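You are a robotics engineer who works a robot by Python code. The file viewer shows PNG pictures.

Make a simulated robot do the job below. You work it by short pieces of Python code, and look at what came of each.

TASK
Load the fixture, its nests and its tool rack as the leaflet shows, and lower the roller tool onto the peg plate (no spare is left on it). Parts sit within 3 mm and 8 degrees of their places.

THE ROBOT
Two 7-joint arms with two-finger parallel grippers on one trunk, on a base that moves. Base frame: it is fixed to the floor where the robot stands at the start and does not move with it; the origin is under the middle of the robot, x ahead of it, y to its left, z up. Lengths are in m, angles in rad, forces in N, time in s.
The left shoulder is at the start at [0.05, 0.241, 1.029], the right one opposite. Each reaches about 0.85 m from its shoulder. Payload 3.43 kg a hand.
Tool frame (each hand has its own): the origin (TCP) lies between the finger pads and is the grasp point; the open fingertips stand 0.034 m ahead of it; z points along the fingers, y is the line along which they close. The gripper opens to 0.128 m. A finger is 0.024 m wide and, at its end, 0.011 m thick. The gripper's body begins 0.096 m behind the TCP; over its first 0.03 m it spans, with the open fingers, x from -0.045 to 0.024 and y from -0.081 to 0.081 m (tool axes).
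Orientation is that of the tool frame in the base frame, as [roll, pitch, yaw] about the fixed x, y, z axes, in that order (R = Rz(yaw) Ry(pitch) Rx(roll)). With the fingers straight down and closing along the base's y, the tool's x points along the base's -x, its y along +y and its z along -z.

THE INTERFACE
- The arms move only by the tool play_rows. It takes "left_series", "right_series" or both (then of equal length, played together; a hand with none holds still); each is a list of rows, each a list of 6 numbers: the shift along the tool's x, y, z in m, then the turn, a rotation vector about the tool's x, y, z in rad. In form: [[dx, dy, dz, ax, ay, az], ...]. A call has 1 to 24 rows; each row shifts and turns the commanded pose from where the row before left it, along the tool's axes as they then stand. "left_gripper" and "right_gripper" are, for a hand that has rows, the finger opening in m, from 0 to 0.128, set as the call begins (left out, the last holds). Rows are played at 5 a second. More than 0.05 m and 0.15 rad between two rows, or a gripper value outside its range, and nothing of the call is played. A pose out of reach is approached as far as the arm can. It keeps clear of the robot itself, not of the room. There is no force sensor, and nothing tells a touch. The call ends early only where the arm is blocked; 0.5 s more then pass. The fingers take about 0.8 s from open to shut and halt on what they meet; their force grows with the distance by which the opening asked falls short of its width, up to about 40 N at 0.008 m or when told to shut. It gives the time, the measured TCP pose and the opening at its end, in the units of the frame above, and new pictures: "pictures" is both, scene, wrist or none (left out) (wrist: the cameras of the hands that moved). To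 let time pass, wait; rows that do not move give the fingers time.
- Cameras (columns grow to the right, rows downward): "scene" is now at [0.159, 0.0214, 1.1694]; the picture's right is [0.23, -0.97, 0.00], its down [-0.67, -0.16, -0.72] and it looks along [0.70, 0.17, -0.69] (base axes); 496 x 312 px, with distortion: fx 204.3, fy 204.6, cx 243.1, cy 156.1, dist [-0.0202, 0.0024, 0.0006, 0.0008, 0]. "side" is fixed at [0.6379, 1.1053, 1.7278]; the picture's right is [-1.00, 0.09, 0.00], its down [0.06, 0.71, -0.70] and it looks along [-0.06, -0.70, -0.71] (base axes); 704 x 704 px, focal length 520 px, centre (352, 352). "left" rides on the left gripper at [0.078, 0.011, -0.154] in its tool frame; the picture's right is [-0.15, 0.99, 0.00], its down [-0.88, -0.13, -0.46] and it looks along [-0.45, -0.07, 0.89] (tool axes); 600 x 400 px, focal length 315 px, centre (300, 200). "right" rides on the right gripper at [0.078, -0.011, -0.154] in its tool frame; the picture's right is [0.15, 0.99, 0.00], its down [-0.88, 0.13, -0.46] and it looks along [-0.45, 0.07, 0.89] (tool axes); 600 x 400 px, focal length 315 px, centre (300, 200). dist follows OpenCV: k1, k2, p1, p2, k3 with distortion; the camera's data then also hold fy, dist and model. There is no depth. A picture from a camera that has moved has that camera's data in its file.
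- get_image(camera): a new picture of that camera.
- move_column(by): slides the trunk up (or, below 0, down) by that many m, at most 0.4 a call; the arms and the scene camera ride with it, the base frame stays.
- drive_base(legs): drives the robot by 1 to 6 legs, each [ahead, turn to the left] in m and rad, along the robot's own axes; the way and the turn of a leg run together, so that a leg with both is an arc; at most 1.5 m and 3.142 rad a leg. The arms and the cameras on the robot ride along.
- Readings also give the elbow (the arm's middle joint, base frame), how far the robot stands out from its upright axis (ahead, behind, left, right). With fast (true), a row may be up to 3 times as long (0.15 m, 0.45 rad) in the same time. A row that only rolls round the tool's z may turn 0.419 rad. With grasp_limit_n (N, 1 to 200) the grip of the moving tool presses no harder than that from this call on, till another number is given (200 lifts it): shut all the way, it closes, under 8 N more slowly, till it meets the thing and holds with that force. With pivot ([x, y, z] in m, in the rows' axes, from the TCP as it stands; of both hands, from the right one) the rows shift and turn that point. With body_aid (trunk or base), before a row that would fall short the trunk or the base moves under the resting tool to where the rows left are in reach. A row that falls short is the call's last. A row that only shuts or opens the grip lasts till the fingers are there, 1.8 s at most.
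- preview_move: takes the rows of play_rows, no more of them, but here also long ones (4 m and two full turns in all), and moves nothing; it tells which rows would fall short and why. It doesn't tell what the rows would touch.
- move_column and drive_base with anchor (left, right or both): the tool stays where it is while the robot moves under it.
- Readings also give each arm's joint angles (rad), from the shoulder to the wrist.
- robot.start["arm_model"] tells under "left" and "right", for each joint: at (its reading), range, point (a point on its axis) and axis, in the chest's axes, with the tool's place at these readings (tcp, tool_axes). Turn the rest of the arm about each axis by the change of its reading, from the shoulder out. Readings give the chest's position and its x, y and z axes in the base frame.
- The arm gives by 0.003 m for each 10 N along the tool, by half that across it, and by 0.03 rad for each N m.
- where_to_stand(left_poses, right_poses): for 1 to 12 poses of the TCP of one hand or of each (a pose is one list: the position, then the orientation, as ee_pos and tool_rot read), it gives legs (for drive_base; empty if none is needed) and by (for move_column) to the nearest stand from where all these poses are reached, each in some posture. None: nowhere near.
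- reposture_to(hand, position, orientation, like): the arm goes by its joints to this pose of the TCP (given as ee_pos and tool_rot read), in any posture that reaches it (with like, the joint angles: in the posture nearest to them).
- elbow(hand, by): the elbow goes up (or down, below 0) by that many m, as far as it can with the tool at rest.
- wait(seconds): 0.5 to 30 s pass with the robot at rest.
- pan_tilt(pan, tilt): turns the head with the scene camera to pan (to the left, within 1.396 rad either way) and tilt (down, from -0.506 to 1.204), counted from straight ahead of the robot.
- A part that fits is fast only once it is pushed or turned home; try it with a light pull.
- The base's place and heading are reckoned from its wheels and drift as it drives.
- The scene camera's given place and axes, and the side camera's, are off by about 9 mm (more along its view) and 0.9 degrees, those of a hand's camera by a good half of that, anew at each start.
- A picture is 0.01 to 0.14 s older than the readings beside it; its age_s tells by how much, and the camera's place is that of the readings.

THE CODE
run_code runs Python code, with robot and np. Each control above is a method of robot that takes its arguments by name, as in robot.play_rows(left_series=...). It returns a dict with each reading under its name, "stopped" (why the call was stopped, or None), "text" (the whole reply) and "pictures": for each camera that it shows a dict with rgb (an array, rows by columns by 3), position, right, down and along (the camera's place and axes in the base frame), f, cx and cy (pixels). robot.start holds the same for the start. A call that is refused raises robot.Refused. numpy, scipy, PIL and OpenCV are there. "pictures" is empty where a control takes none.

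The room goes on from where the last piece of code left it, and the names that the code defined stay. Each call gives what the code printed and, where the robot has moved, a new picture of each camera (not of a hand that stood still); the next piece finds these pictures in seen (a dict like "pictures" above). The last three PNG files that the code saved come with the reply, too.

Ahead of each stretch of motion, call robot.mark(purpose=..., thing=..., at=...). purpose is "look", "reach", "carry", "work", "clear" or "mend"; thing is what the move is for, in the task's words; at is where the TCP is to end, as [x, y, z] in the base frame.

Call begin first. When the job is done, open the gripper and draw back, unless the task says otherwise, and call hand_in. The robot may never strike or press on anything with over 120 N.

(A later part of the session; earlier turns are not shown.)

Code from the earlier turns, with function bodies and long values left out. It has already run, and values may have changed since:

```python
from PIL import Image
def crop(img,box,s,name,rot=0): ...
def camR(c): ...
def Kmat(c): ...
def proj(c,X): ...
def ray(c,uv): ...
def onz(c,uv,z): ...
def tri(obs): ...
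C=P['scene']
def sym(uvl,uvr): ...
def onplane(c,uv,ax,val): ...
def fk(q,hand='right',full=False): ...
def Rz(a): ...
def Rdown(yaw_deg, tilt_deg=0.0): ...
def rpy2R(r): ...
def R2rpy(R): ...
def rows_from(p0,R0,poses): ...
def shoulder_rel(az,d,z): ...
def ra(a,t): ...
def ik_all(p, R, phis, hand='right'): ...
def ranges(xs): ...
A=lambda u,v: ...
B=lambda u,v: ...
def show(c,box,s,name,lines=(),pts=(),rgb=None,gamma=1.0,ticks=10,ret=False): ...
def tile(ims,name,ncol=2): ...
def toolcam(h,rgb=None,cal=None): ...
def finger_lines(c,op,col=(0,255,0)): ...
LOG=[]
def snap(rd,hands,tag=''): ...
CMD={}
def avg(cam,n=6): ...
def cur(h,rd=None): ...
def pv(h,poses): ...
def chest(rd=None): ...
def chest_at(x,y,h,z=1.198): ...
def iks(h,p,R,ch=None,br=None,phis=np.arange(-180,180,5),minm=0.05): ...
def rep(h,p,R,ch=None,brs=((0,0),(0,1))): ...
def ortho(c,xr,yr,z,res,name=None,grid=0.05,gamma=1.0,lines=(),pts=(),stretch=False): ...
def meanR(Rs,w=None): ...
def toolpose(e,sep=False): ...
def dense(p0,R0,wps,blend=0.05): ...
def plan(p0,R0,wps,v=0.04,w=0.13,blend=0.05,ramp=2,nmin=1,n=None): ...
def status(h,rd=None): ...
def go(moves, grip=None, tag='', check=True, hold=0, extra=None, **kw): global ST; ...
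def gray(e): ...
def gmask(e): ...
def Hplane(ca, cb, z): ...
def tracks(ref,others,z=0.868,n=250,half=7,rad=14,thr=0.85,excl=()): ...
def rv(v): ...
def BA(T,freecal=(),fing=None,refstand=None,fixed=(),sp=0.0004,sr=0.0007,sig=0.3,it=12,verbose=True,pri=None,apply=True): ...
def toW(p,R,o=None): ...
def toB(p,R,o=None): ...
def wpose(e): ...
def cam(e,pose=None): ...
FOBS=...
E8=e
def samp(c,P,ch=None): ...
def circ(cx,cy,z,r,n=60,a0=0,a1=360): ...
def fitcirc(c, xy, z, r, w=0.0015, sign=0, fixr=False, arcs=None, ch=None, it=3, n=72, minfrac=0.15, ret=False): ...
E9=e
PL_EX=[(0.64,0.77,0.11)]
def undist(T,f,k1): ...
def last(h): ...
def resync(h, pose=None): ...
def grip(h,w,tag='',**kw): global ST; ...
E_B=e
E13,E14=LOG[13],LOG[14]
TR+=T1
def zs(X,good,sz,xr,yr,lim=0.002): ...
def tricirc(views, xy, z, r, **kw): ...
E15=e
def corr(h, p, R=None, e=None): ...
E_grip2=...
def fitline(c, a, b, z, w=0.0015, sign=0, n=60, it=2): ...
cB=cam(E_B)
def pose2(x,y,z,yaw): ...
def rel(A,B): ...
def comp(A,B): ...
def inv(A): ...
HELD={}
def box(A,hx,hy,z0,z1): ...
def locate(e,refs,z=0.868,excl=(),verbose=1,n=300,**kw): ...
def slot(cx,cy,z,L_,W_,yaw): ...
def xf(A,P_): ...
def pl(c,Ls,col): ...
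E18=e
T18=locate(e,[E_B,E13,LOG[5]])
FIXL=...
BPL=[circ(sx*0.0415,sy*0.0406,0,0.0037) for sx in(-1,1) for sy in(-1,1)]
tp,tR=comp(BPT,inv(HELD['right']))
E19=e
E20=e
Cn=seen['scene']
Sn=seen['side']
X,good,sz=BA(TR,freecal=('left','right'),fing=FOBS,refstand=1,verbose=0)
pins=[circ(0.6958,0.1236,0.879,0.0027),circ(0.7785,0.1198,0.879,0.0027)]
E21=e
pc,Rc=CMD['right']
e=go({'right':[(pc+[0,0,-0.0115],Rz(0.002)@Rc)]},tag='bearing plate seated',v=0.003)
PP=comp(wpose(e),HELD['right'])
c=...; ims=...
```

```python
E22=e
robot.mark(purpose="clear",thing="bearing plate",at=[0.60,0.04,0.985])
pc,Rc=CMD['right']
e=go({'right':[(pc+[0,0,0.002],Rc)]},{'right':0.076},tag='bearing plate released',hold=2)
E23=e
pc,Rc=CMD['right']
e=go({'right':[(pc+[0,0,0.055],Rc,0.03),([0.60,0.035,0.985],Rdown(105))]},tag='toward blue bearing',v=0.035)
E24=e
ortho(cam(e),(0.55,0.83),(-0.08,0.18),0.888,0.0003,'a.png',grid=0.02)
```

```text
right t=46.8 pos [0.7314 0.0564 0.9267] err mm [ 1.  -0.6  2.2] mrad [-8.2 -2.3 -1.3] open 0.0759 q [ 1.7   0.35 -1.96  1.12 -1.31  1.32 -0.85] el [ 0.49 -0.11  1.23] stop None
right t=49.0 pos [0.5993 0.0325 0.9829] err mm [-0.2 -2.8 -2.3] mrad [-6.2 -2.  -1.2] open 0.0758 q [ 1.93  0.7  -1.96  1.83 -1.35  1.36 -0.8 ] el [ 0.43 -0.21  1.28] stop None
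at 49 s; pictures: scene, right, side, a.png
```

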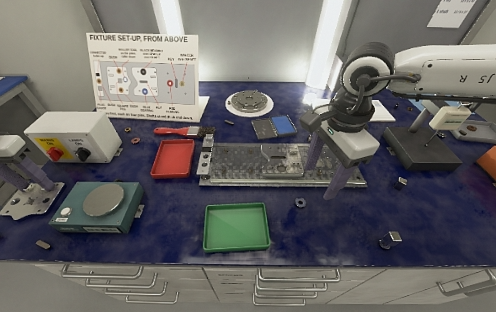

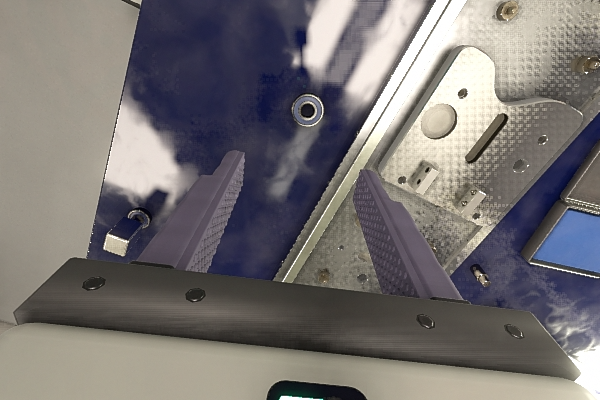

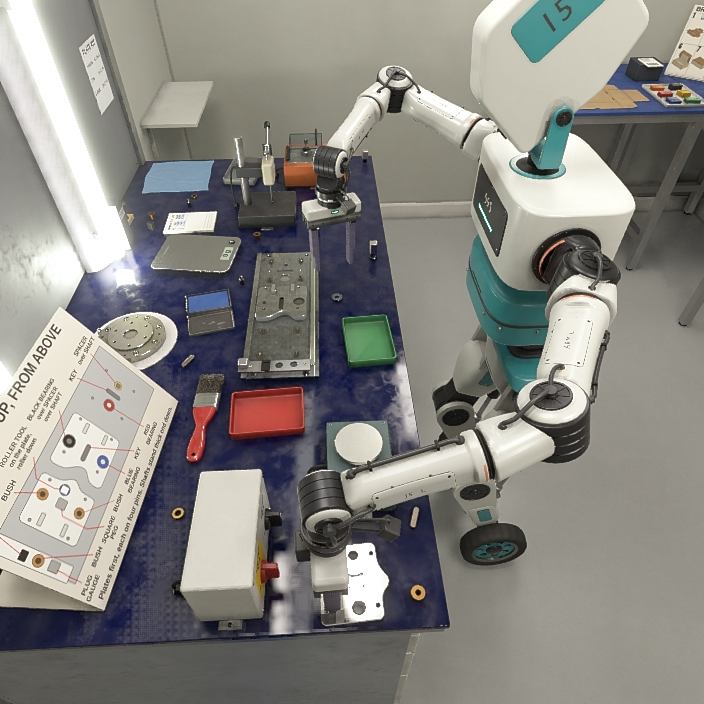

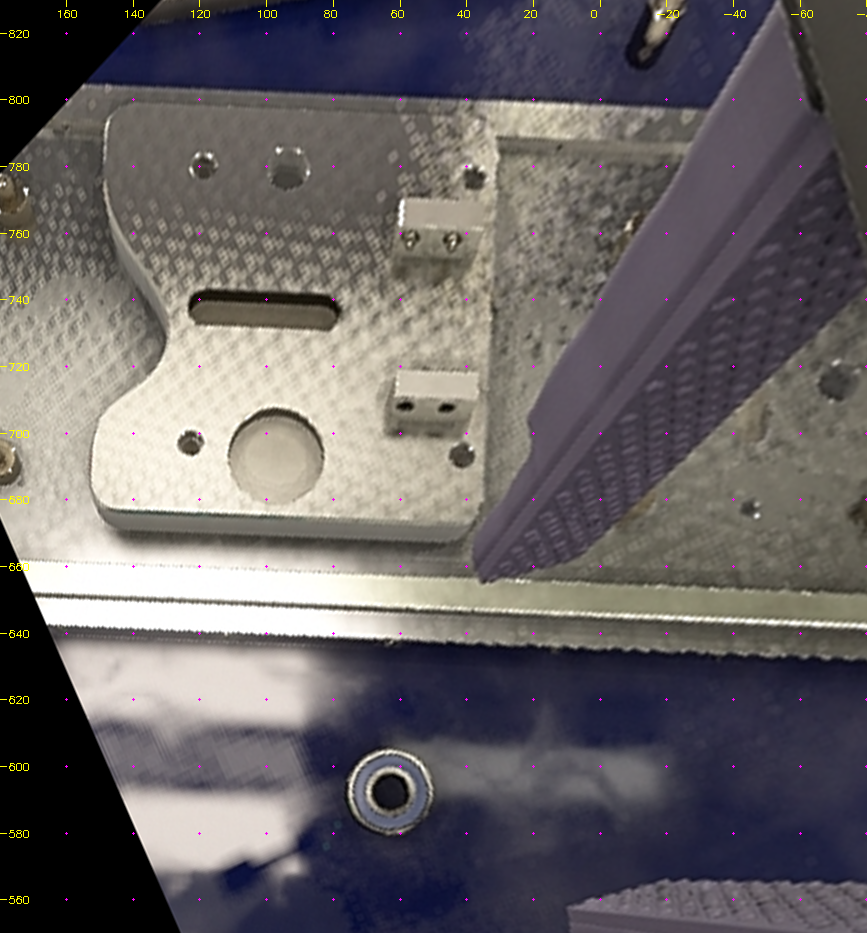

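```python
for i in (10,11): LOG[i].pop('pose',None)
E10=LOG[10];E11=LOG[11]
E11['held']=None;E11.pop('held')
T_=locate(E10,[E8,E9,LOG[7]],excl=PL_EX);T_=locate(E11,[E8,E9,E10,LOG[7]],excl=PL_EX)
new=[(0.6675,0.8235),(0.669,0.741),(0.587,0.8225),(0.588,0.7395),(0.6165,0.823),(0.618,0.740)]
ims=[];FF={}
for i in (8,9,10,11):
    c=cam(LOG[i]);F=np.array([fitcirc(c,p,0.869,r_,w=0.002 if r_<0.01 else 0.0012,sign=1) for p,r_ in zip(new,[.0037]*4+[.0107,.0081])]);FF[i]=F
    print(i,'\n',np.round(F*1000,2).T)
    m=F[:4,:2].mean(0)
    print(fitline(c,(0.595,0.8425),(0.665,0.8435),0.869,sign=-1),fitline(c,(0.595,0.7212),(0.655,0.722),0.869,sign=1))
    if i in(10,11): ims.append(ortho(c,(0.56,0.69),(0.71,0.855),0.869,0.0002,grid=0.01,lines=[(circ(f[0],f[1],0,f[2]),(255,0,0)) for f in F]))
tile(ims,'a.png')
T_=locate(E24,[E_B,E13,LOG[5]],excl=[(0.735,0.08,0.1)])
c=cam(E24)
print(fitcirc(c,(0.6983,0.1855),0.875,0.0061,w=0.001,fixr=True),fitcirc(c,(0.781,0.1815),0.875,0.0061,w=0.001,fixr=True))
tile([ortho(c_,(p[0]-.012,p[0]+.012),(p[1]-.012,p[1]+.012),0.875,0.0001,grid=0.005,lines=[(circ(p[0],p[1],0,0.0061),(255,0,0))],stretch=True) for c_,p in [(c,(0.6984,0.1855)),(c,(0.7811,0.182)),(cB,(0.6984,0.1855)),(cB,(0.7018,0.2665)),(cB,(0.7845,0.263))]],'b.png',5)
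```

```text
BA: 4 imgs 41 pts, median res 0.24 px, inliers 88%
located [0.6536 0.786  0.9079] vs readings [-0.21 -0.33 -0.32] [0.1 0.1 0.4] n 28
BA: 5 imgs 86 pts, median res 0.18 px, inliers 88%
located [0.6541 0.7856 0.908 ] vs readings [ 0.18 -0.59 -0.28] [ 0.4  0.2 -0.5] n 56
8 
 [[666.5  667.65 585.08 586.74 615.31 616.61]
 [824.16 741.09 822.9  738.84 823.83 740.37]
 [  3.05   3.8    3.63   3.23  10.91   8.06]
 [  0.14   0.08   0.1    0.25   0.06   0.06]]
(array([0.595 , 0.8441]), array([0.665, 0.845]), np.float64(0.7171812148536629), np.float64(0.09822165518894893)) (array([0.595 , 0.7218]), array([0.655 , 0.7231]), np.float64(1.185448547890717), np.float64(0.1370884939272885))
9 
 [[665.31 666.84 584.03 585.57 614.17 615.89]
 [824.22 741.1  822.21 739.05 824.7  740.05]
 [  3.14   3.61   3.41   3.59   9.44   8.13]
 [  0.15   0.06   0.2    0.15   0.29   0.07]]
(array([0.595 , 0.8437]), array([0.665, 0.845]), np.float64(1.100719977477301), np.float64(0.059797675725621585)) (array([0.595 , 0.7213]), array([0.655 , 0.7225]), np.float64(1.1483221981053862), np.float64(0.13385436101055945))
10 
 [[665.5  664.06 583.94 585.48 616.58 615.86]
 [825.14 736.7  822.41 739.05 822.93 739.96]
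 [  3.9   10.66   3.49   3.52  10.75   8.15]
 [  0.12   0.14   0.16   0.1    0.33   0.07]]
(array([0.595 , 0.8438]), array([0.665 , 0.8451]), np.float64(1.083144809441781), np.float64(0.07937238327115281)) (array([0.595 , 0.7212]), array([0.655 , 0.7221]), np.float64(0.9206447397374302), np.float64(0.0634968150125175))
11 
 [[665.73 669.34 583.9  585.6  616.2  615.84]
 [823.42 740.64 823.01 739.64 823.16 740.69]
 [  4.55   3.69   3.64   3.62  10.37   8.25]
 [  0.45   0.83   0.04   0.12   0.28   0.08]]
(array([0.595 , 0.8445]), array([0.665 , 0.8456]), np.float64(0.9049902521327865), np.float64(0.0860647764867632)) (array([0.595, 0.722]), array([0.655 , 0.7227]), np.float64(0.7096020763198985), np.float64(0.15563833695622936))
BA: 4 imgs 76 pts, median res 0.18 px, inliers 68%
located [0.5994 0.0327 0.9826] vs readings [-0.36  0.64  0.  ] [0.2 0.2 0.6] n 24
[0.6991 0.1857 0.0061 0.0002] [0.7815 0.1817 0.0061 0.0003]
at 49 s; pictures: a.png, b.png
```

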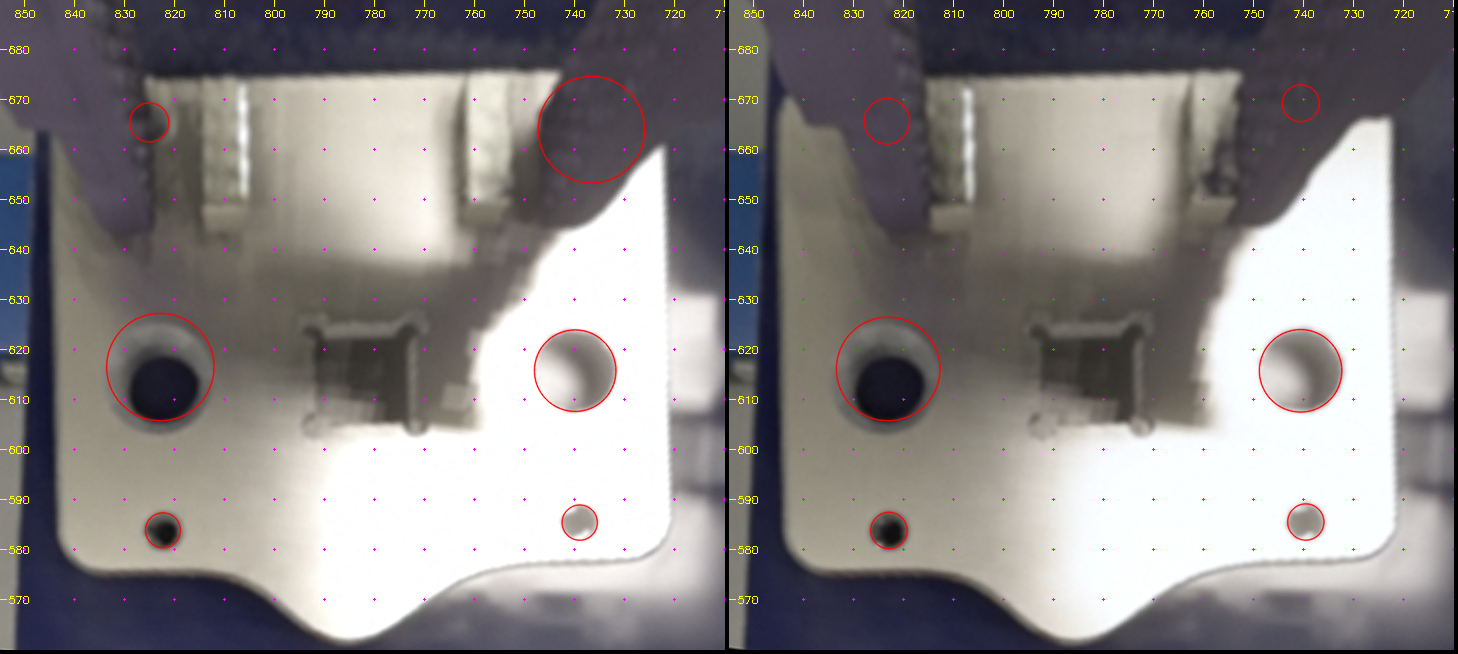

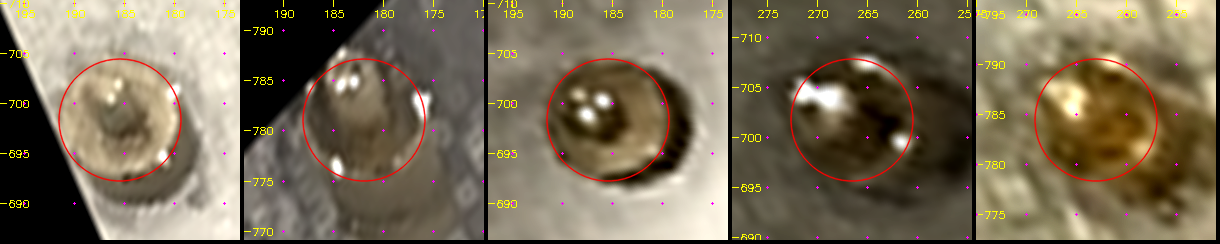

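```python
HELD['left']=rel(wpose(E11),pose2(0.6253,0.7820,0.869,-88.95))
PPT=pose2(0.7417,0.2242,0.888,-2.43)
tp,tR=comp(PPT,inv(HELD['left']));print(tp,R2rpy(tR))
robot.mark(purpose="carry",thing="peg plate",at=[float(v) for v in tp])
pc,Rc=corr('left',tp+[0,0,0.021],tR);p0,R0=CMD['left']
e=go({'left':[(p0+[0,0,0.10],R0,0.04),([0.665,0.56,1.015],Rdown(215),0.1),(pc+[0,0,0.06],Rc,0.045),(pc,Rc)]},tag='peg plate over pins',v=0.04,ramp=3)
e['held']=box(HELD['left'],0.068,0.07,-0.013,0.016)
E25=e
T_=locate(e,[E_B,LOG[5],LOG[4],E24],excl=[(0.735,0.08,0.09)]);c=cam(e)
PP=comp(wpose(e),HELD['left']);print('plate pose',PP[0],np.degrees(R2rpy(PP[1])))
tile([show(c,(150,0,450,300),2.8,None,pl(c,FIXL,(0,255,0))+pl(c,[xf(PP,P_) for P_ in BPL],(255,0,0)),ticks=0),show(cam(E11),(150,0,450,300),2.8,None,pl(c,[xf(PP,P_) for P_ in BPL],(255,0,0)),ticks=0)],'a.png')
```

```text
[0.7398 0.2531 0.927 ] [ 3.1404 -0.0003 -1.6207]
left t=53.4 pos [0.7376 0.2536 0.9459] err mm [-2.9  1.6 -0.9] mrad [ 6.9  0.7 -2.5] open 0.0575 q [ 1.7   0.05 -1.94  0.89  1.9  -1.38  2.34] el [0.52 0.45 1.23] stop None
BA: 4 imgs 70 pts, median res 0.14 px, inliers 73%
located [0.7373 0.2526 0.9463] vs readings [ 0.74 -1.57  0.08] [-0.4 -0.5  0.3] n 34
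plate pose [0.7393 0.2239 0.9072] [ 0.3402 -0.0348 -2.2728]
at 53 s; pictures: scene, left, side, a.png
```

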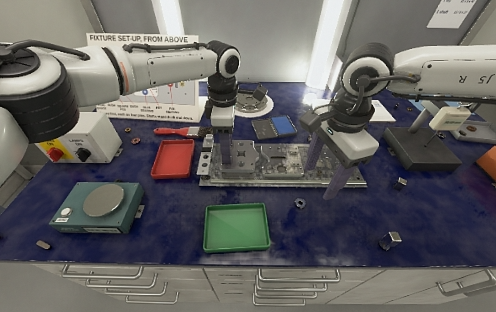

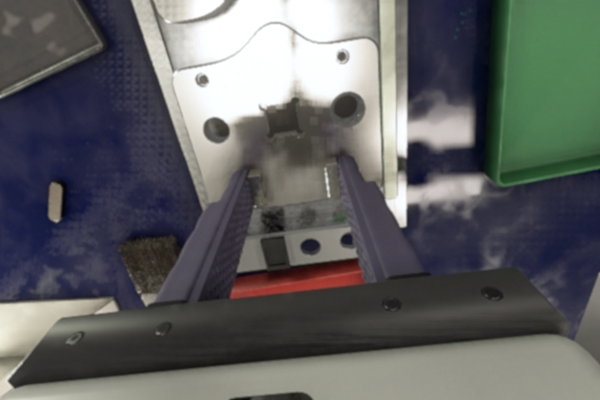

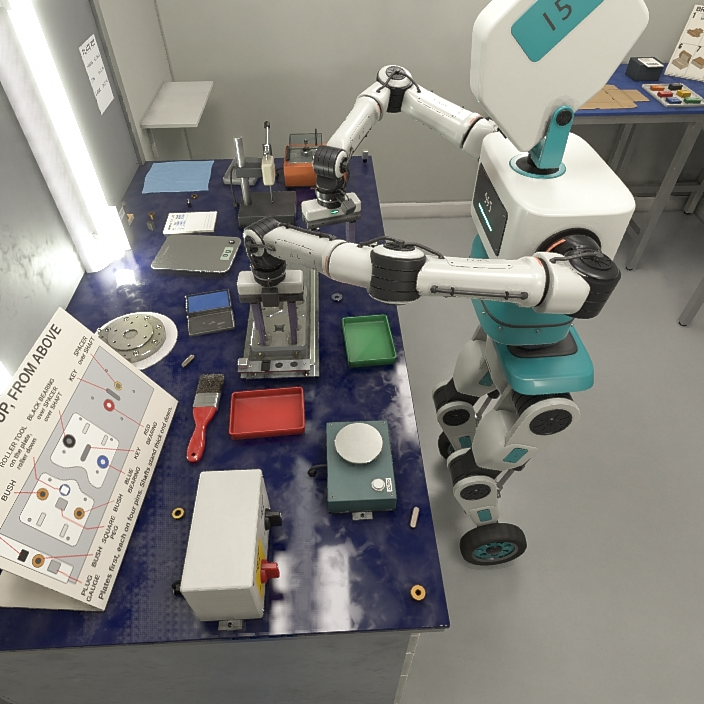

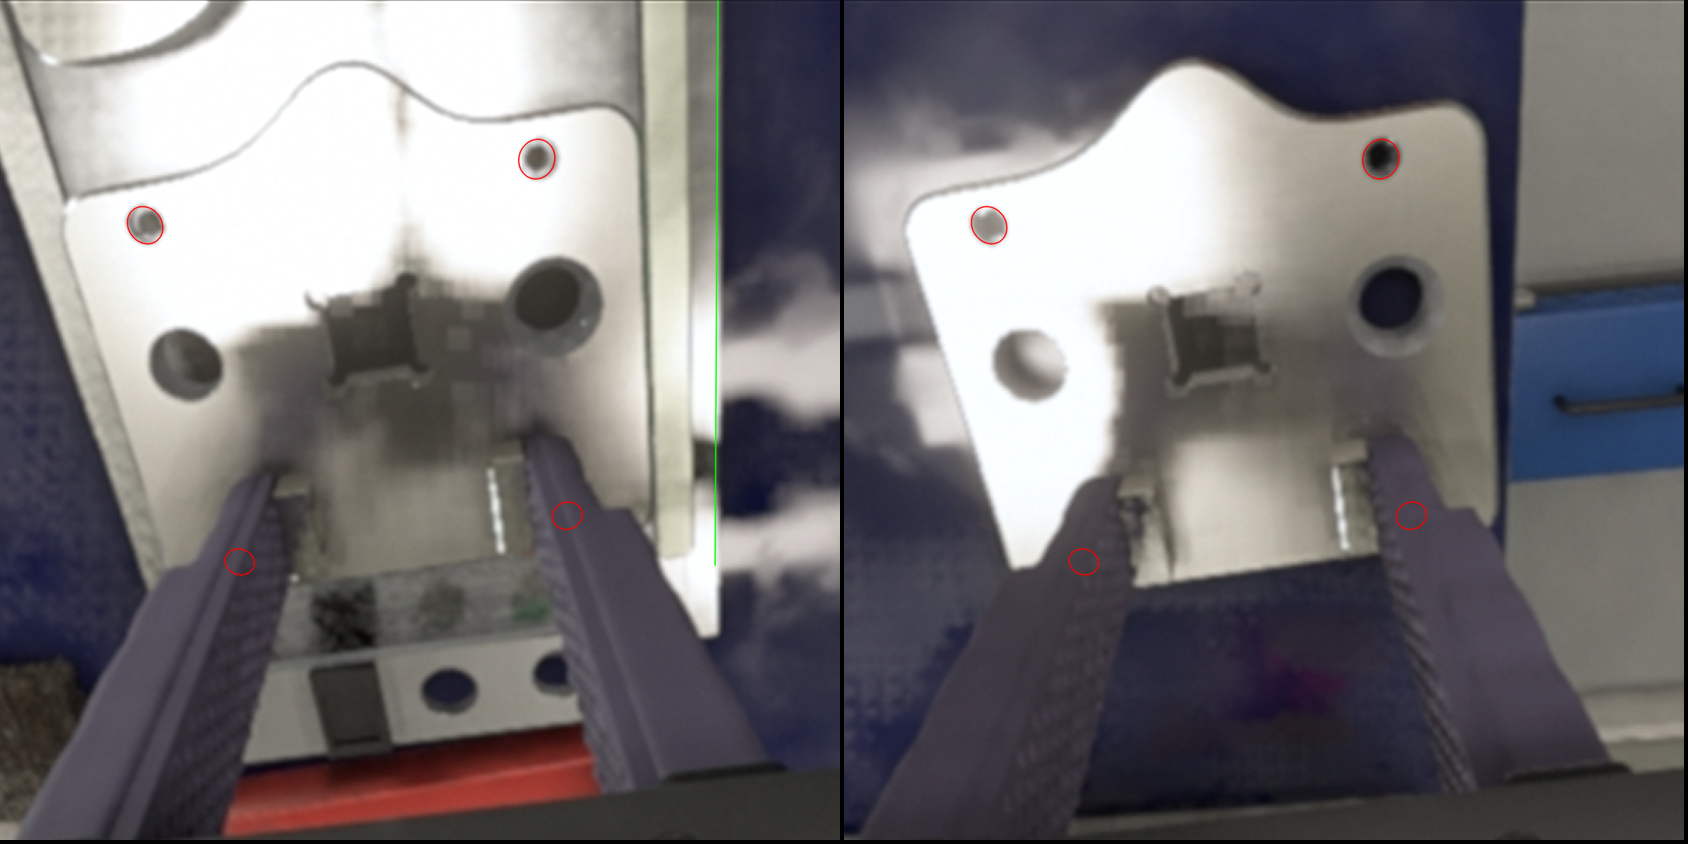

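```python
EXB=[(0.735,0.08,0.09)]
TR+=T_+T18
TR+=tracks(E24,[E_B,E13,LOG[5],LOG[4]],excl=EXB)
TR+=tracks(E25,[E18,E19,E22],excl=EXB)
TR+=tracks(E10,[E8,E9,LOG[7]],excl=PL_EX)+tracks(E11,[E8,E9,E10,LOG[7]],excl=PL_EX)
TR+=tracks(E15,[E14,E13])+tracks(E14,[E15,E13])
pre=rel((cam(E11)['position'],camR(cam(E11))),pose2(0.6253,0.7820,0.869,-88.95))
X,good,sz=BA(TR,freecal=('left','right'),fing=FOBS,refstand=1,verbose=2)
c=cam(E11);print(fitcirc(c,(0.5839,0.823),0.869,0.0036,sign=1),fitcirc(c,(0.5856,0.7396),0.869,0.0036,sign=1))
cB,c13,c24,c25=cam(E_B),cam(E13),cam(E24),cam(E25)
print('pin7',tricirc([cB,c13,c24],(0.6985,0.1855),0.875,0.0061,w=0.001,fixr=True))
print('rack hole',tricirc([cB,c25],(0.738,0.317),0.90,0.008,w=0.002))
print(fitline(c25,(0.6475,0.16),(0.6535,0.30),0.8695),fitline(cB,(0.6475,0.16),(0.6535,0.30),0.8695))
Rn=robot.get_image(camera='right')['pictures']['right']
show(Rn,(470,0,600,110),7,'a.png')
```

```text
BA: 21 imgs 1350 pts, median res 0.16 px, inliers 77%
left mount [ 6.23  3.69 -6.78 -1.95 -4.59 -0.66] sd [0.3  0.21 0.53 0.68 0.86 0.52]
right mount [ 4.21 -0.38 -8.18  4.58  1.12 -3.67] sd [0.26 0.19 0.49 0.62 0.66 0.49]
finger [ 0.5429 -0.1786  0.068 ]
stand 0 [ 1.3  -3.23 -7.82] [0.38 0.38 0.55]
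0 109 [-0.4 -0.2 -0.5 -0.4  0.8 -0.1]
1 73 [ 0.3 -0.1  0.1 -0.1 -0.6 -0.6]
2 203 [ 0.3  0.1 -0.2 -0.3 -0.5  0.5]
3 240 [-0.2  0.2 -0.3  0.4  0.7  0.1]
4 403 [ 0.4  0.5  0.   0.8 -0.4 -0.5]
5 635 [ 0.5  0.1  0.6 -0.5 -0.6  0.3]
6 224 [ 0.5  0.2  0.4 -0.  -0.5  0.4]
7 205 [-0.5  0.4  0.   0.2  0.6  0.1]
8 77 [-0.1 -0.1  0.5 -0.8  0.4 -0.7]
9 84 [-0.  -0.1 -0.1  0.3 -0.2 -0.3]
10 43 [-0.3 -0.  -0.1  0.3 -0.5  0.9]
11 29 [ 0.1 -0.2 -0.1  0.   0.1 -0.2]
12 248 [-0.1 -0.4 -0.4 -0.3  0.2  0.7]
13 228 [-0.5 -0.6 -0.1  0.  -0.1  0. ]
14 164 [ 0.2 -0.  -0.   0.4 -0.  -0.5]
15 90 [ 0.   0.3  0.3 -0.2 -0.1  0.4]
18 89 [-0.2  0.5  0.3  0.1 -0.3 -0.3]
19 14 [-0.3  0.2 -0.2  0.   0.2  0.2]
22 13 [ 0.1 -0.2  0.2 -0.  -0.1 -0.1]
24 57 [-0.1  0.2 -0.3  0.   0.2 -0.1]
25 85 [ 0.3 -0.8 -0.  -0.2 -0.3  0.2]
[0.583  0.8237 0.0037 0.    ] [0.5848 0.7395 0.0037 0.0001]
pin7 (array([0.6978, 0.1849, 0.8785, 0.0061]), [array([-0.1,  0.3]), array([ 0.5, -0.2]), array([-0.6,  0.3])])
rack hole (array([0.7379, 0.3192, 0.9001, 0.0081]), [array([ 0.4, -0.2]), array([-0.4, -0.2])])
(array([0.6453, 0.1601]), array([0.6511, 0.3001]), np.float64(87.62831440393286), np.float64(0.10038226620318408)) (array([0.6465, 0.16  ]), array([0.6524, 0.3   ]), np.float64(87.59046508605358), np.float64(0.09238061570878266))
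at 53 s; pictures: a.png
```

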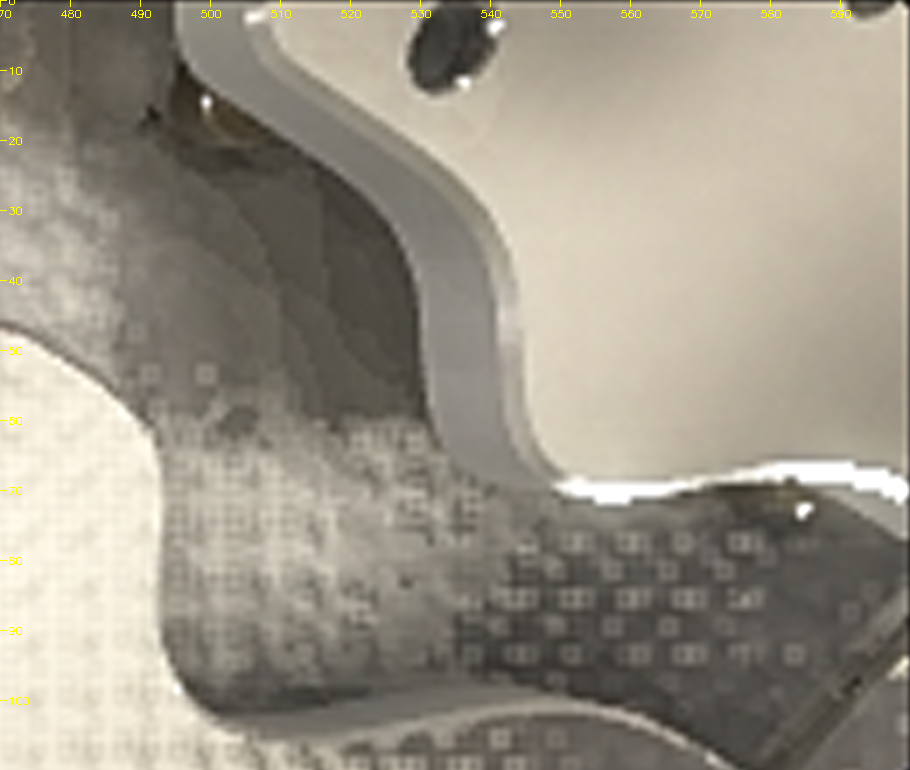

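```python
print('bearing plate',zs(X,good,sz,(0.46,0.59),(-0.35,-0.22)))
print('peg plate',np.median(zs(X,good,sz,(0.58,0.7),(0.69,0.82))))
print(np.histogram(X[good&(sz<0.0015)][:,2],np.arange(0.85,0.88,0.001))[0])
c18,c19,c22=cam(E18),cam(E19),cam(E22)
print('pocket',tricirc([cB,c13,c18,c22],(0.7277,-0.0269),0.871,0.014))
print('shaft hole',tricirc([cB,c13],(0.726,-0.084),0.871,0.0063))
for k,p in [(7,(0.6985,0.1855)),(8,(0.6958,0.1236)),(2,(0.7785,0.1198)),(9,(0.6922,0.0425)),(10,(0.6879,-0.0159))]:
    print(k,[np.round(fitcirc(c_,p,0.877,0.0061,w=0.0008,fixr=True)[:2]*1000,1) for c_ in ([cB,c13,c24] if k==7 else [cB,c13])])
print(1,np.round(fitcirc(c24,(0.7812,0.1817),0.877,0.0061,w=0.0008,fixr=True)[:2]*1000,1))
print('bp pocket',tricirc([c22,c24],(0.692,0.098),0.89,0.0142))
print('bp shaft',tricirc([c22,c24],(0.778,0.094),0.89,0.0062))
print('bp hole',tricirc([c22,c24],(0.6955,0.1233),0.89,0.0037),tricirc([c22,c24],(0.7785,0.1195),0.89,0.0037))
c=cam(E_grip2)
print('on table',tricirc([cam(E14),cam(E15),c13],(0.5675,-0.2849),0.871,0.0062),tricirc([cam(E14),cam(E15),c13],(0.568,-0.26),0.871,0.0037))
for z in (0.869,0.871,0.873):
    c=cam(E11);a=fitcirc(c,(0.583,0.8237),z,0.0036,sign=1);b=fitcirc(c,(0.5848,0.7395),z,0.0036,sign=1);print(z,a,b,np.hypot(*(a-b)[:2]))
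```

```text
bearing plate [868.8 870.7 870.8 870.9 870.9 871.  871.2 871.3 871.3 871.5 871.6 871.7 871.8 872.4 872.5 872.7 872.9 872.9 872.9 873.  873.2 873.3 873.4 875.9
 875.9 881.1 881.3 882.1 886.9 892.9]
peg plate 869.45
[ 0  0  0  2  1  2  6 13 10  6  3 26 12  7 11 16  9 14 10 22 15 12  9  8  4  7  3  5  2  0]
pocket (array([ 0.7273, -0.0269,  0.8713,  0.0142]), [array([-0.3,  0.2]), array([ 0.2, -0.4]), array([ 0.4, -0.1]), array([-0.4,  0.2])])
shaft hole (array([ 0.7253, -0.0837,  0.8711,  0.0063]), [array([-0.,  0.]), array([ 0., -0.])])
7 [array([697.6, 185.6]), array([698.4, 185.5]), array([698.8, 185.7])]
8 [array([695.2, 123.6]), array([695. , 123.5])]
2 [array([777.8, 119.9]), array([777.9, 119.6])]
9 [array([691.6,  42.4]), array([692. ,  42.5])]
10 [array([687.2, -15.8]), array([687. , -15.6])]
1 [781.1 181.7]
bp pocket (array([0.6916, 0.0983, 0.8912, 0.0143]), [array([0. , 0.3]), array([ 0.1, -0.2])])
bp shaft (array([0.7769, 0.0948, 0.8915, 0.0061]), [array([-0. , -0.2]), array([-0. ,  0.1])])
bp hole (array([0.6954, 0.1236, 0.8919, 0.0033]), [array([-0., -0.]), array([-0.,  0.])]) (array([0.7783, 0.1197, 0.8906, 0.0035]), [array([-0. , -0.1]), array([-0.,  0.])])
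on table (array([ 0.5666, -0.2839,  0.8733,  0.0061]), [array([0., 0.]), array([0.1, 0. ]), array([-0. , -0.1])]) (array([ 0.5673, -0.2589,  0.8732,  0.0038]), [array([-0.1, -0.1]), array([-0.1, -0.1]), array([0. , 0.2])])
0.869 [0.583  0.8237 0.0037 0.    ] [0.5848 0.7395 0.0037 0.0001] 0.08420283454961183
0.871 [0.5829 0.8234 0.0036 0.    ] [0.5847 0.7401 0.0036 0.0001] 0.08336086009051986
0.873 [0.5828 0.8232 0.0036 0.    ] [0.5845 0.7407 0.0036 0.0001] 0.08251679991122218
at 53 s; pictures: none, as the robot has not moved
```

```python
ZT=0.860;ZF=0.8712;ZP=0.8914;FY=-2.43
HELD['left']=rel(wpose(E11),pose2(0.6241,0.7827,0.873,-88.95))
PPT=pose2(0.7412,0.2241,ZP,FY)
def heldpose(h,e=None):
    PP=comp(wpose(e or last(h)),HELD[h]);print('held at',PP[0],np.round(np.degrees(R2rpy(PP[1])),2));return PP
heldpose('left')
tp,tR=comp(PPT,inv(HELD['left']))
pc,Rc=corr('left',tp+[0,0,0.010],tR);print(pc-CMD['left'][0])
e=go({'left':[(pc+[-0.0007,0,0],Rc)]},tag='peg plate near pins',v=0.005)
e['held']=box(HELD['left'],0.068,0.07,-0.013,0.016);E26=e
T_=locate(e,[E25,E_B,E18]);PP=heldpose('left');c=cam(e)
PINS=[xf(PPT,circ(sx*0.04125,-0.0405,-0.009,0.0027)) for sx in (-1,1)]
def holes(c,PP,name):
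    ims=[]
    for sx in (1,-1):
        u=proj(c,xf(PP,[sx*0.04125,-0.0405,0]));ims.append(show(c,(round(u[0])-12,round(u[1])-12,round(u[0])+12,round(u[1])+12),14,None,pl(c,PINS,(0,255,0)),ticks=5))
    return ims
tile(holes(cam(E25),comp(wpose(E25),HELD['left']),None)+holes(c,PP,None),'a.png',4)
```

```text
held at [0.7384 0.2236 0.9109] [ 0.35 -0.   -2.29]
[ 0.0028  0.0007 -0.0097]
left t=54.4 pos [0.738  0.2547 0.9352] err mm [-4.4  1.2 -1.8] mrad [ 0.9  2.5 -1.1] open 0.0575 q [ 1.68  0.05 -1.94  0.89  1.9  -1.36  2.33] el [0.52 0.46 1.23] stop None
BA: 4 imgs 230 pts, median res 0.20 px, inliers 82%
located [0.7381 0.2539 0.9363] vs readings [ 0.37 -0.57  0.  ] [-1.   0.4  1.1] n 141
held at [0.7396 0.2237 0.9014] [-0.33  0.12 -2.3 ]
at 54 s; pictures: scene, left, side, a.png
```

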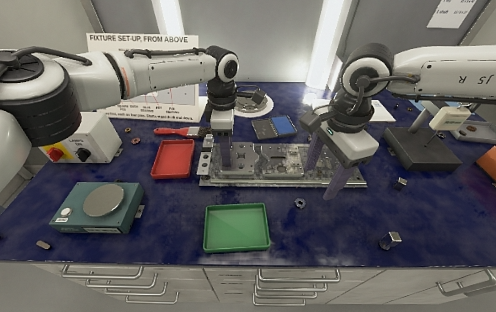

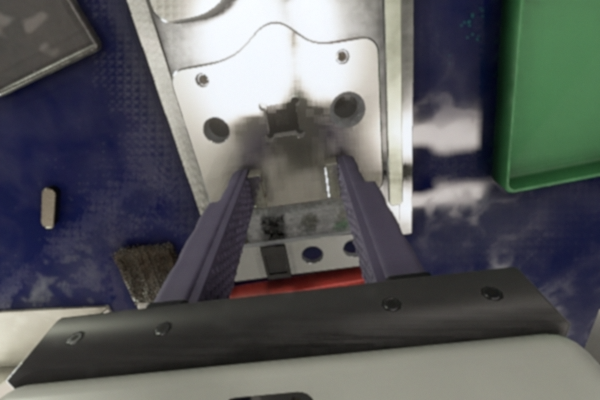

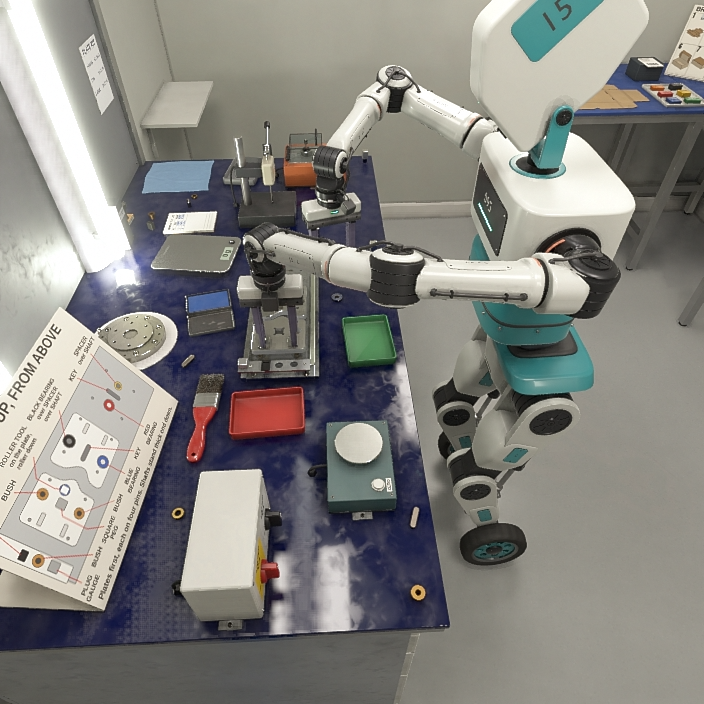

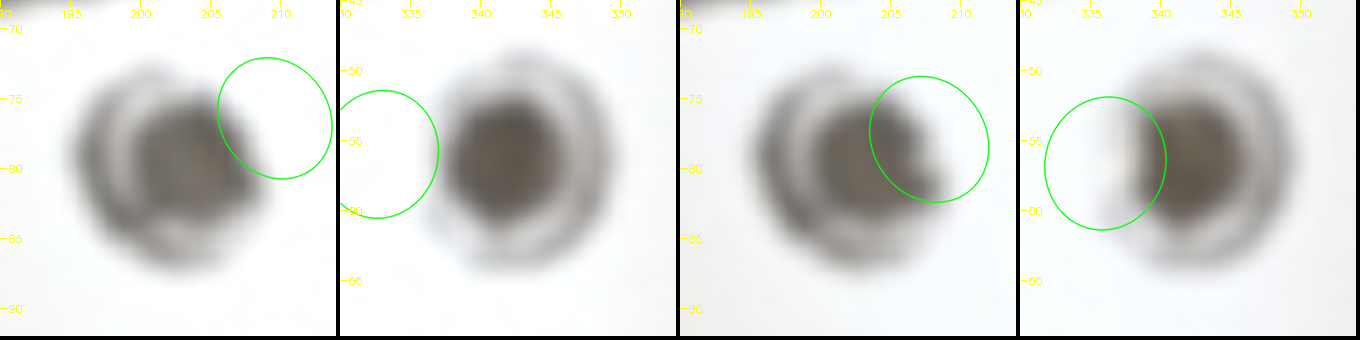

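```python
pc,Rc=CMD['left']
e=go({'left':[(pc+[0.0018,0.0004,-0.0012],Rz(-0.002)@Rc)]},tag='peg plate centred',v=0.004,hold=1)
e['held']=box(HELD['left'],0.068,0.07,-0.013,0.016);E27=e
T_=locate(e,[E25,E26,E_B,E18]);PP=heldpose('left');ims=holes(cam(e),PP,None)
d=PPT[0]-PP[0]
if np.hypot(*d[:2])<0.0008:
    pc,Rc=CMD['left']
    e=go({'left':[(pc+[0,0,d[2]-0.002],Rc)]},tag='peg plate seated',v=0.003)
    e['held']=box(HELD['left'],0.068,0.07,-0.013,0.016)
    T_=locate(e,[E25,E26,E_B,E18]);PP=heldpose('left');ims+=holes(cam(e),PP,None)
tile(ims,'a.png',4)
```

```text
left t=55.2 pos [0.7414 0.2549 0.9347] err mm [-3.3  1.2 -1.1] mrad [1.4 2.5 2.1] open 0.0575 q [ 1.68  0.05 -1.94  0.87  1.9  -1.37  2.32] el [0.52 0.45 1.22] stop None
BA: 5 imgs 408 pts, median res 0.24 px, inliers 79%
located [0.7405 0.2542 0.9356] vs readings [ 0.06 -0.65  0.2 ] [-1.2  3.   0.9] n 219
held at [0.742  0.2239 0.9006] [-0.36  0.27 -2.25]
left t=56.6 pos [0.74   0.2558 0.9274] err mm [-4.   1.9  2.2] mrad [ 2.9 -1.  -3.7] open 0.0575 q [ 1.66  0.05 -1.94  0.87  1.88 -1.35  2.32] el [0.52 0.45 1.22] stop None
BA: 5 imgs 276 pts, median res 0.21 px, inliers 74%
located [0.7389 0.254  0.927 ] vs readings [-0.68 -1.65 -0.31] [0.2 0.6 0.1] n 114
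held at [0.7404 0.2239 0.892 ] [-0.19 -0.06 -2.62]
at 57 s; pictures: scene, left, side, a.png
```

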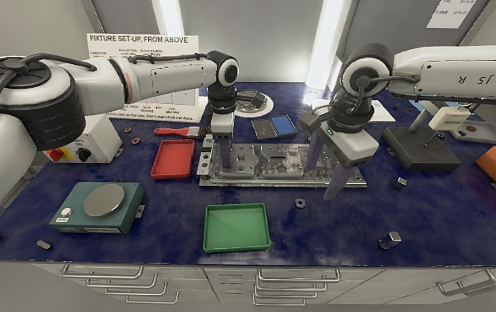

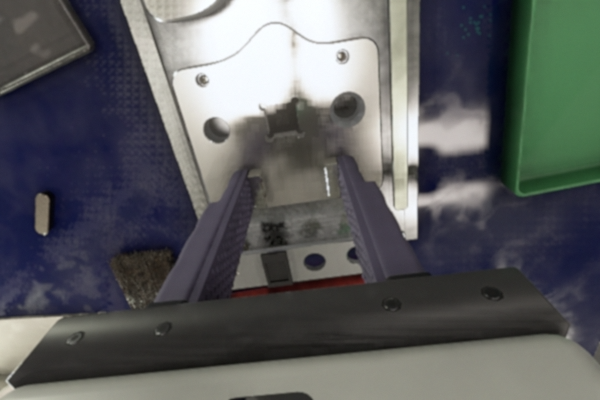

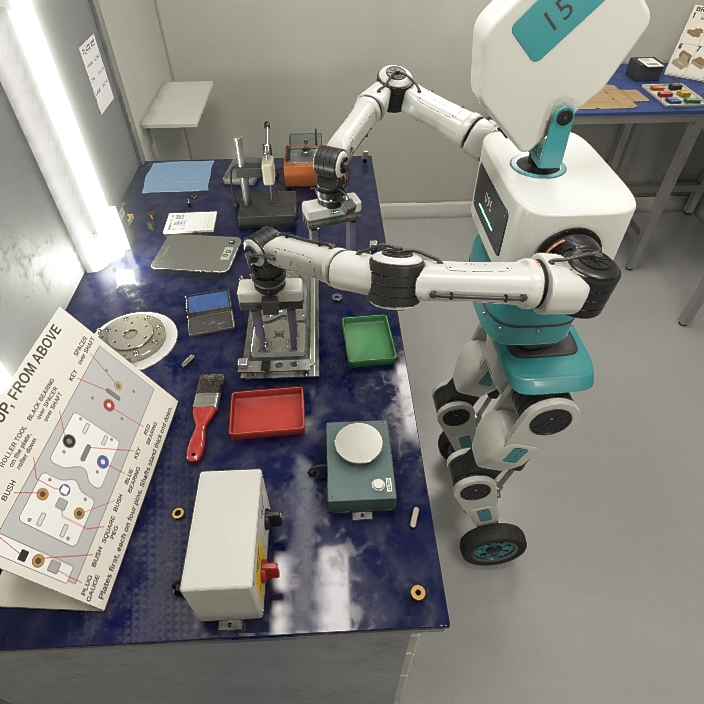

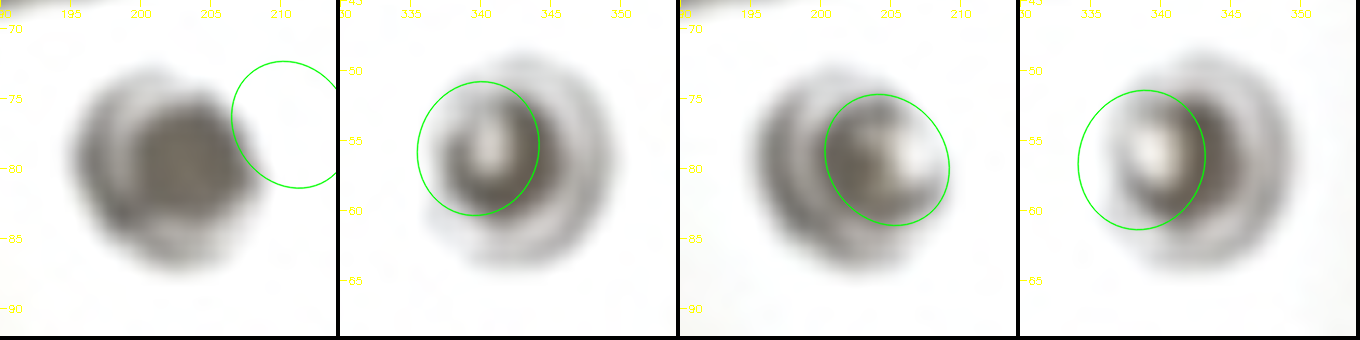

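```python
E28=e
robot.mark(purpose="clear",thing="peg plate",at=[0.72,0.33,0.99])
pc,Rc=CMD['left']
e=go({'left':[(pc+[0,0,0.002],Rc)]},{'left':0.076},tag='peg plate released',hold=2);E29=e
pc,Rc=CMD['left']
e=go({'left':[(pc+[0,0,0.05],Rc,0.025),([0.728,0.315,0.99],Rdown(258))]},tag='over rack',v=0.03,ramp=1);E30=e
robot.mark(purpose="reach",thing="bush",at=[0.508,0.808,0.905])
e=go({'left':[([0.56,0.66,1.0],Rdown(212),0.12),([0.512,0.81,0.945],Rdown(195))]},{'left':0.05},tag='pre bush1',v=0.045);E31=e
T_=locate(E30,[E25,E26,E_B,LOG[4]],excl=EXB+[(0.74,0.224,0.08)])
ortho(cam(E30),(0.66,0.85),(0.28,0.36),0.900,0.00018,'a.png',grid=0.01)
ortho(cam(e),(0.47,0.55),(0.77,0.85),0.88,0.00012,'b.png',grid=0.01)
Image.fromarray(E30['rgb']).save('c.png')
```

```text
left t=57.3 pos [0.739  0.2537 0.9276] err mm [-4.4  0.7  0. ] mrad [ 3.6 -0.4 -2.3] open 0.0758 q [ 1.66  0.04 -1.94  0.87  1.88 -1.36  2.32] el [0.52 0.45 1.22] stop None
left t=58.7 pos [0.7257 0.3179 0.9879] err mm [-2.8  2.6 -2. ] mrad [ 0.9  1.1 -0.5] open 0.0759 q [ 1.8   0.27 -1.91  1.14  1.9  -1.42  2.19] el [0.51 0.53 1.26] stop None
left t=62.2 pos [0.5089 0.8124 0.9432] err mm [-2.8  2.2 -1.9] mrad [ 2.  -1.9 -5.3] open 0.0494 q [ 1.97  1.67 -1.99  1.58  1.53 -1.56  0.2 ] el [0.21 0.78 1.18] stop None
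BA: 5 imgs 154 pts, median res 0.23 px, inliers 71%
located [0.7251 0.3162 0.9872] vs readings [ 0.01 -1.14 -0.83] [-0.3 -1.5 -1.4] n 59
at 62 s; pictures: scene, left, side, a.png, b.png, c.png
```

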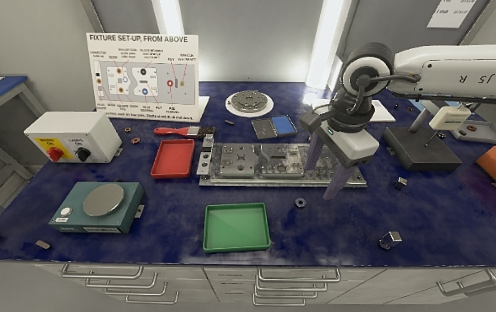

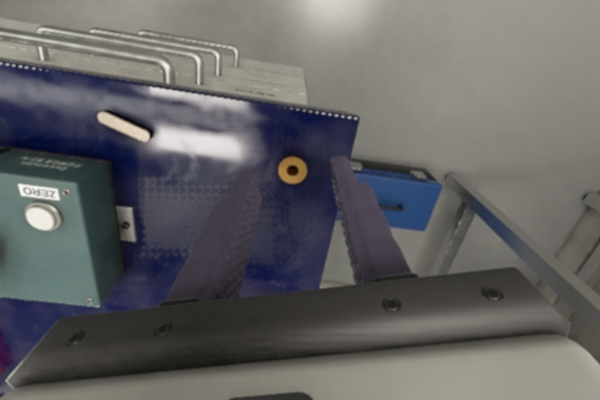

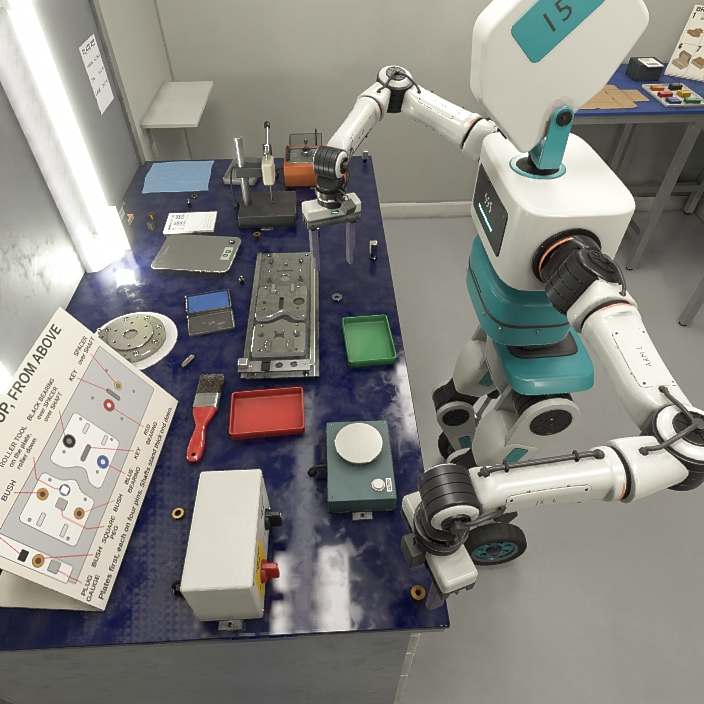

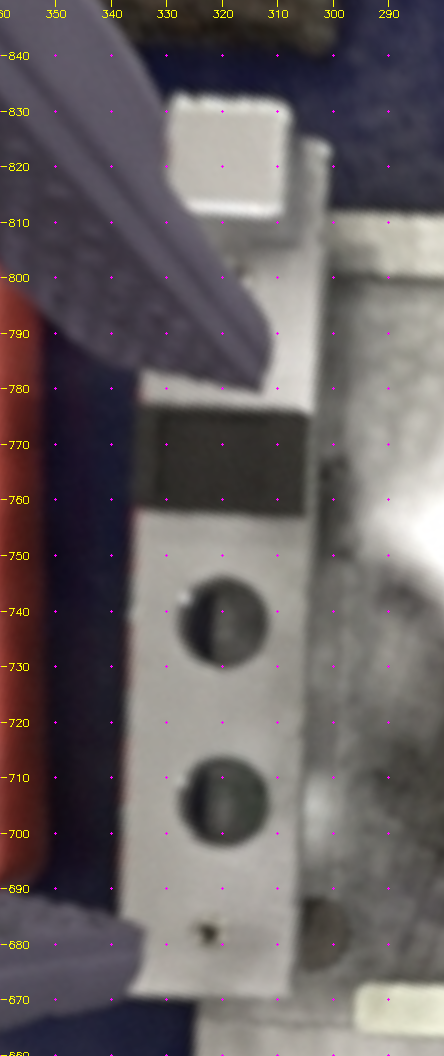

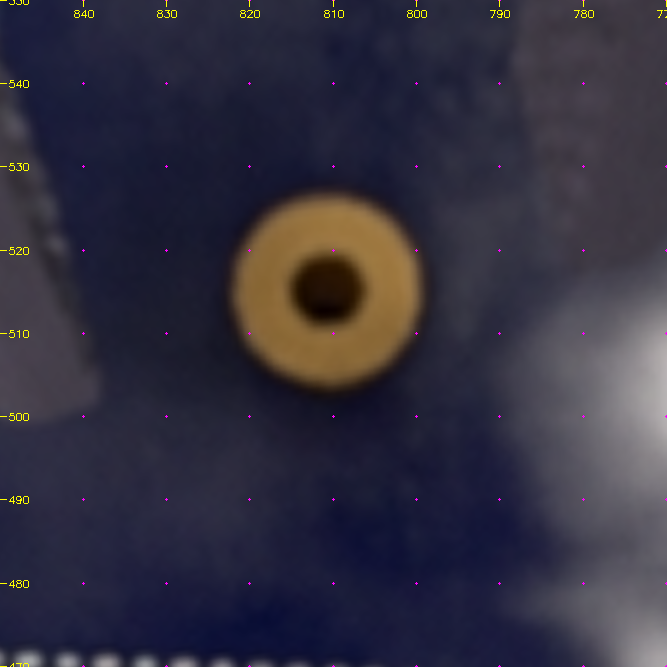

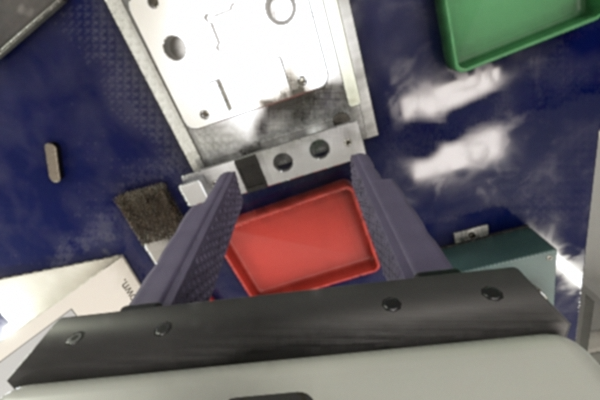

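```python
ORG=(0.6,0.3,-0.9)
c31,c30=cam(E31),cam(E30)
print('bush1',tricirc([c31,cam(LOG[4]),cam(LOG[5])],(0.515,0.8107),0.88,0.0113,ch=ORG,sign=-1))
print('bush1 hole',tricirc([c31,cam(LOG[4]),cam(LOG[5])],(0.515,0.8107),0.88,0.0044,ch=ORG,sign=1))
print('rack mid',tricirc([cB,c25,c30,cam(E26)],(0.738,0.3195),0.90,0.008,w=0.0012))
print('rack near',tricirc([cB,c30],(0.7057,0.3195),0.90,0.008,w=0.0012))
tile([show(cB,(5,120,45,160),12,None,gamma=0.7),show(cam(LOG[5]),(558,135,590,167),15,None,gamma=0.7),show(cB,(205,180,245,220),12,None,gamma=0.7),show(c24,(462,258,502,298),12,None,gamma=0.7),show(c24,(95,200,160,265),7.4,None,gamma=0.7),show(cB,(505,165,575,260),5,None,gamma=0.6)],'a.png',3)
```

```text
bush1 (array([0.5178, 0.8109, 0.8731, 0.0116]), [array([-0. , -0.2]), array([-0. ,  0.1]), array([ 0.1, -0. ])])
bush1 hole (array([0.5178, 0.8108, 0.874 , 0.0041]), [array([0., 0.]), array([-0.1,  0.1]), array([ 0.1, -0.1])])
rack mid (array([0.7379, 0.3198, 0.8995, 0.0081]), [array([ 0.5, -0.3]), array([-0.4, -0.1]), array([ 0. , -0.1]), array([-0.2, -0.1])])
rack near (array([0.7058, 0.3199, 0.8991, 0.0082]), [array([ 0.1, -0.1]), array([-0.1,  0. ])])
at 62 s; pictures: a.png
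```

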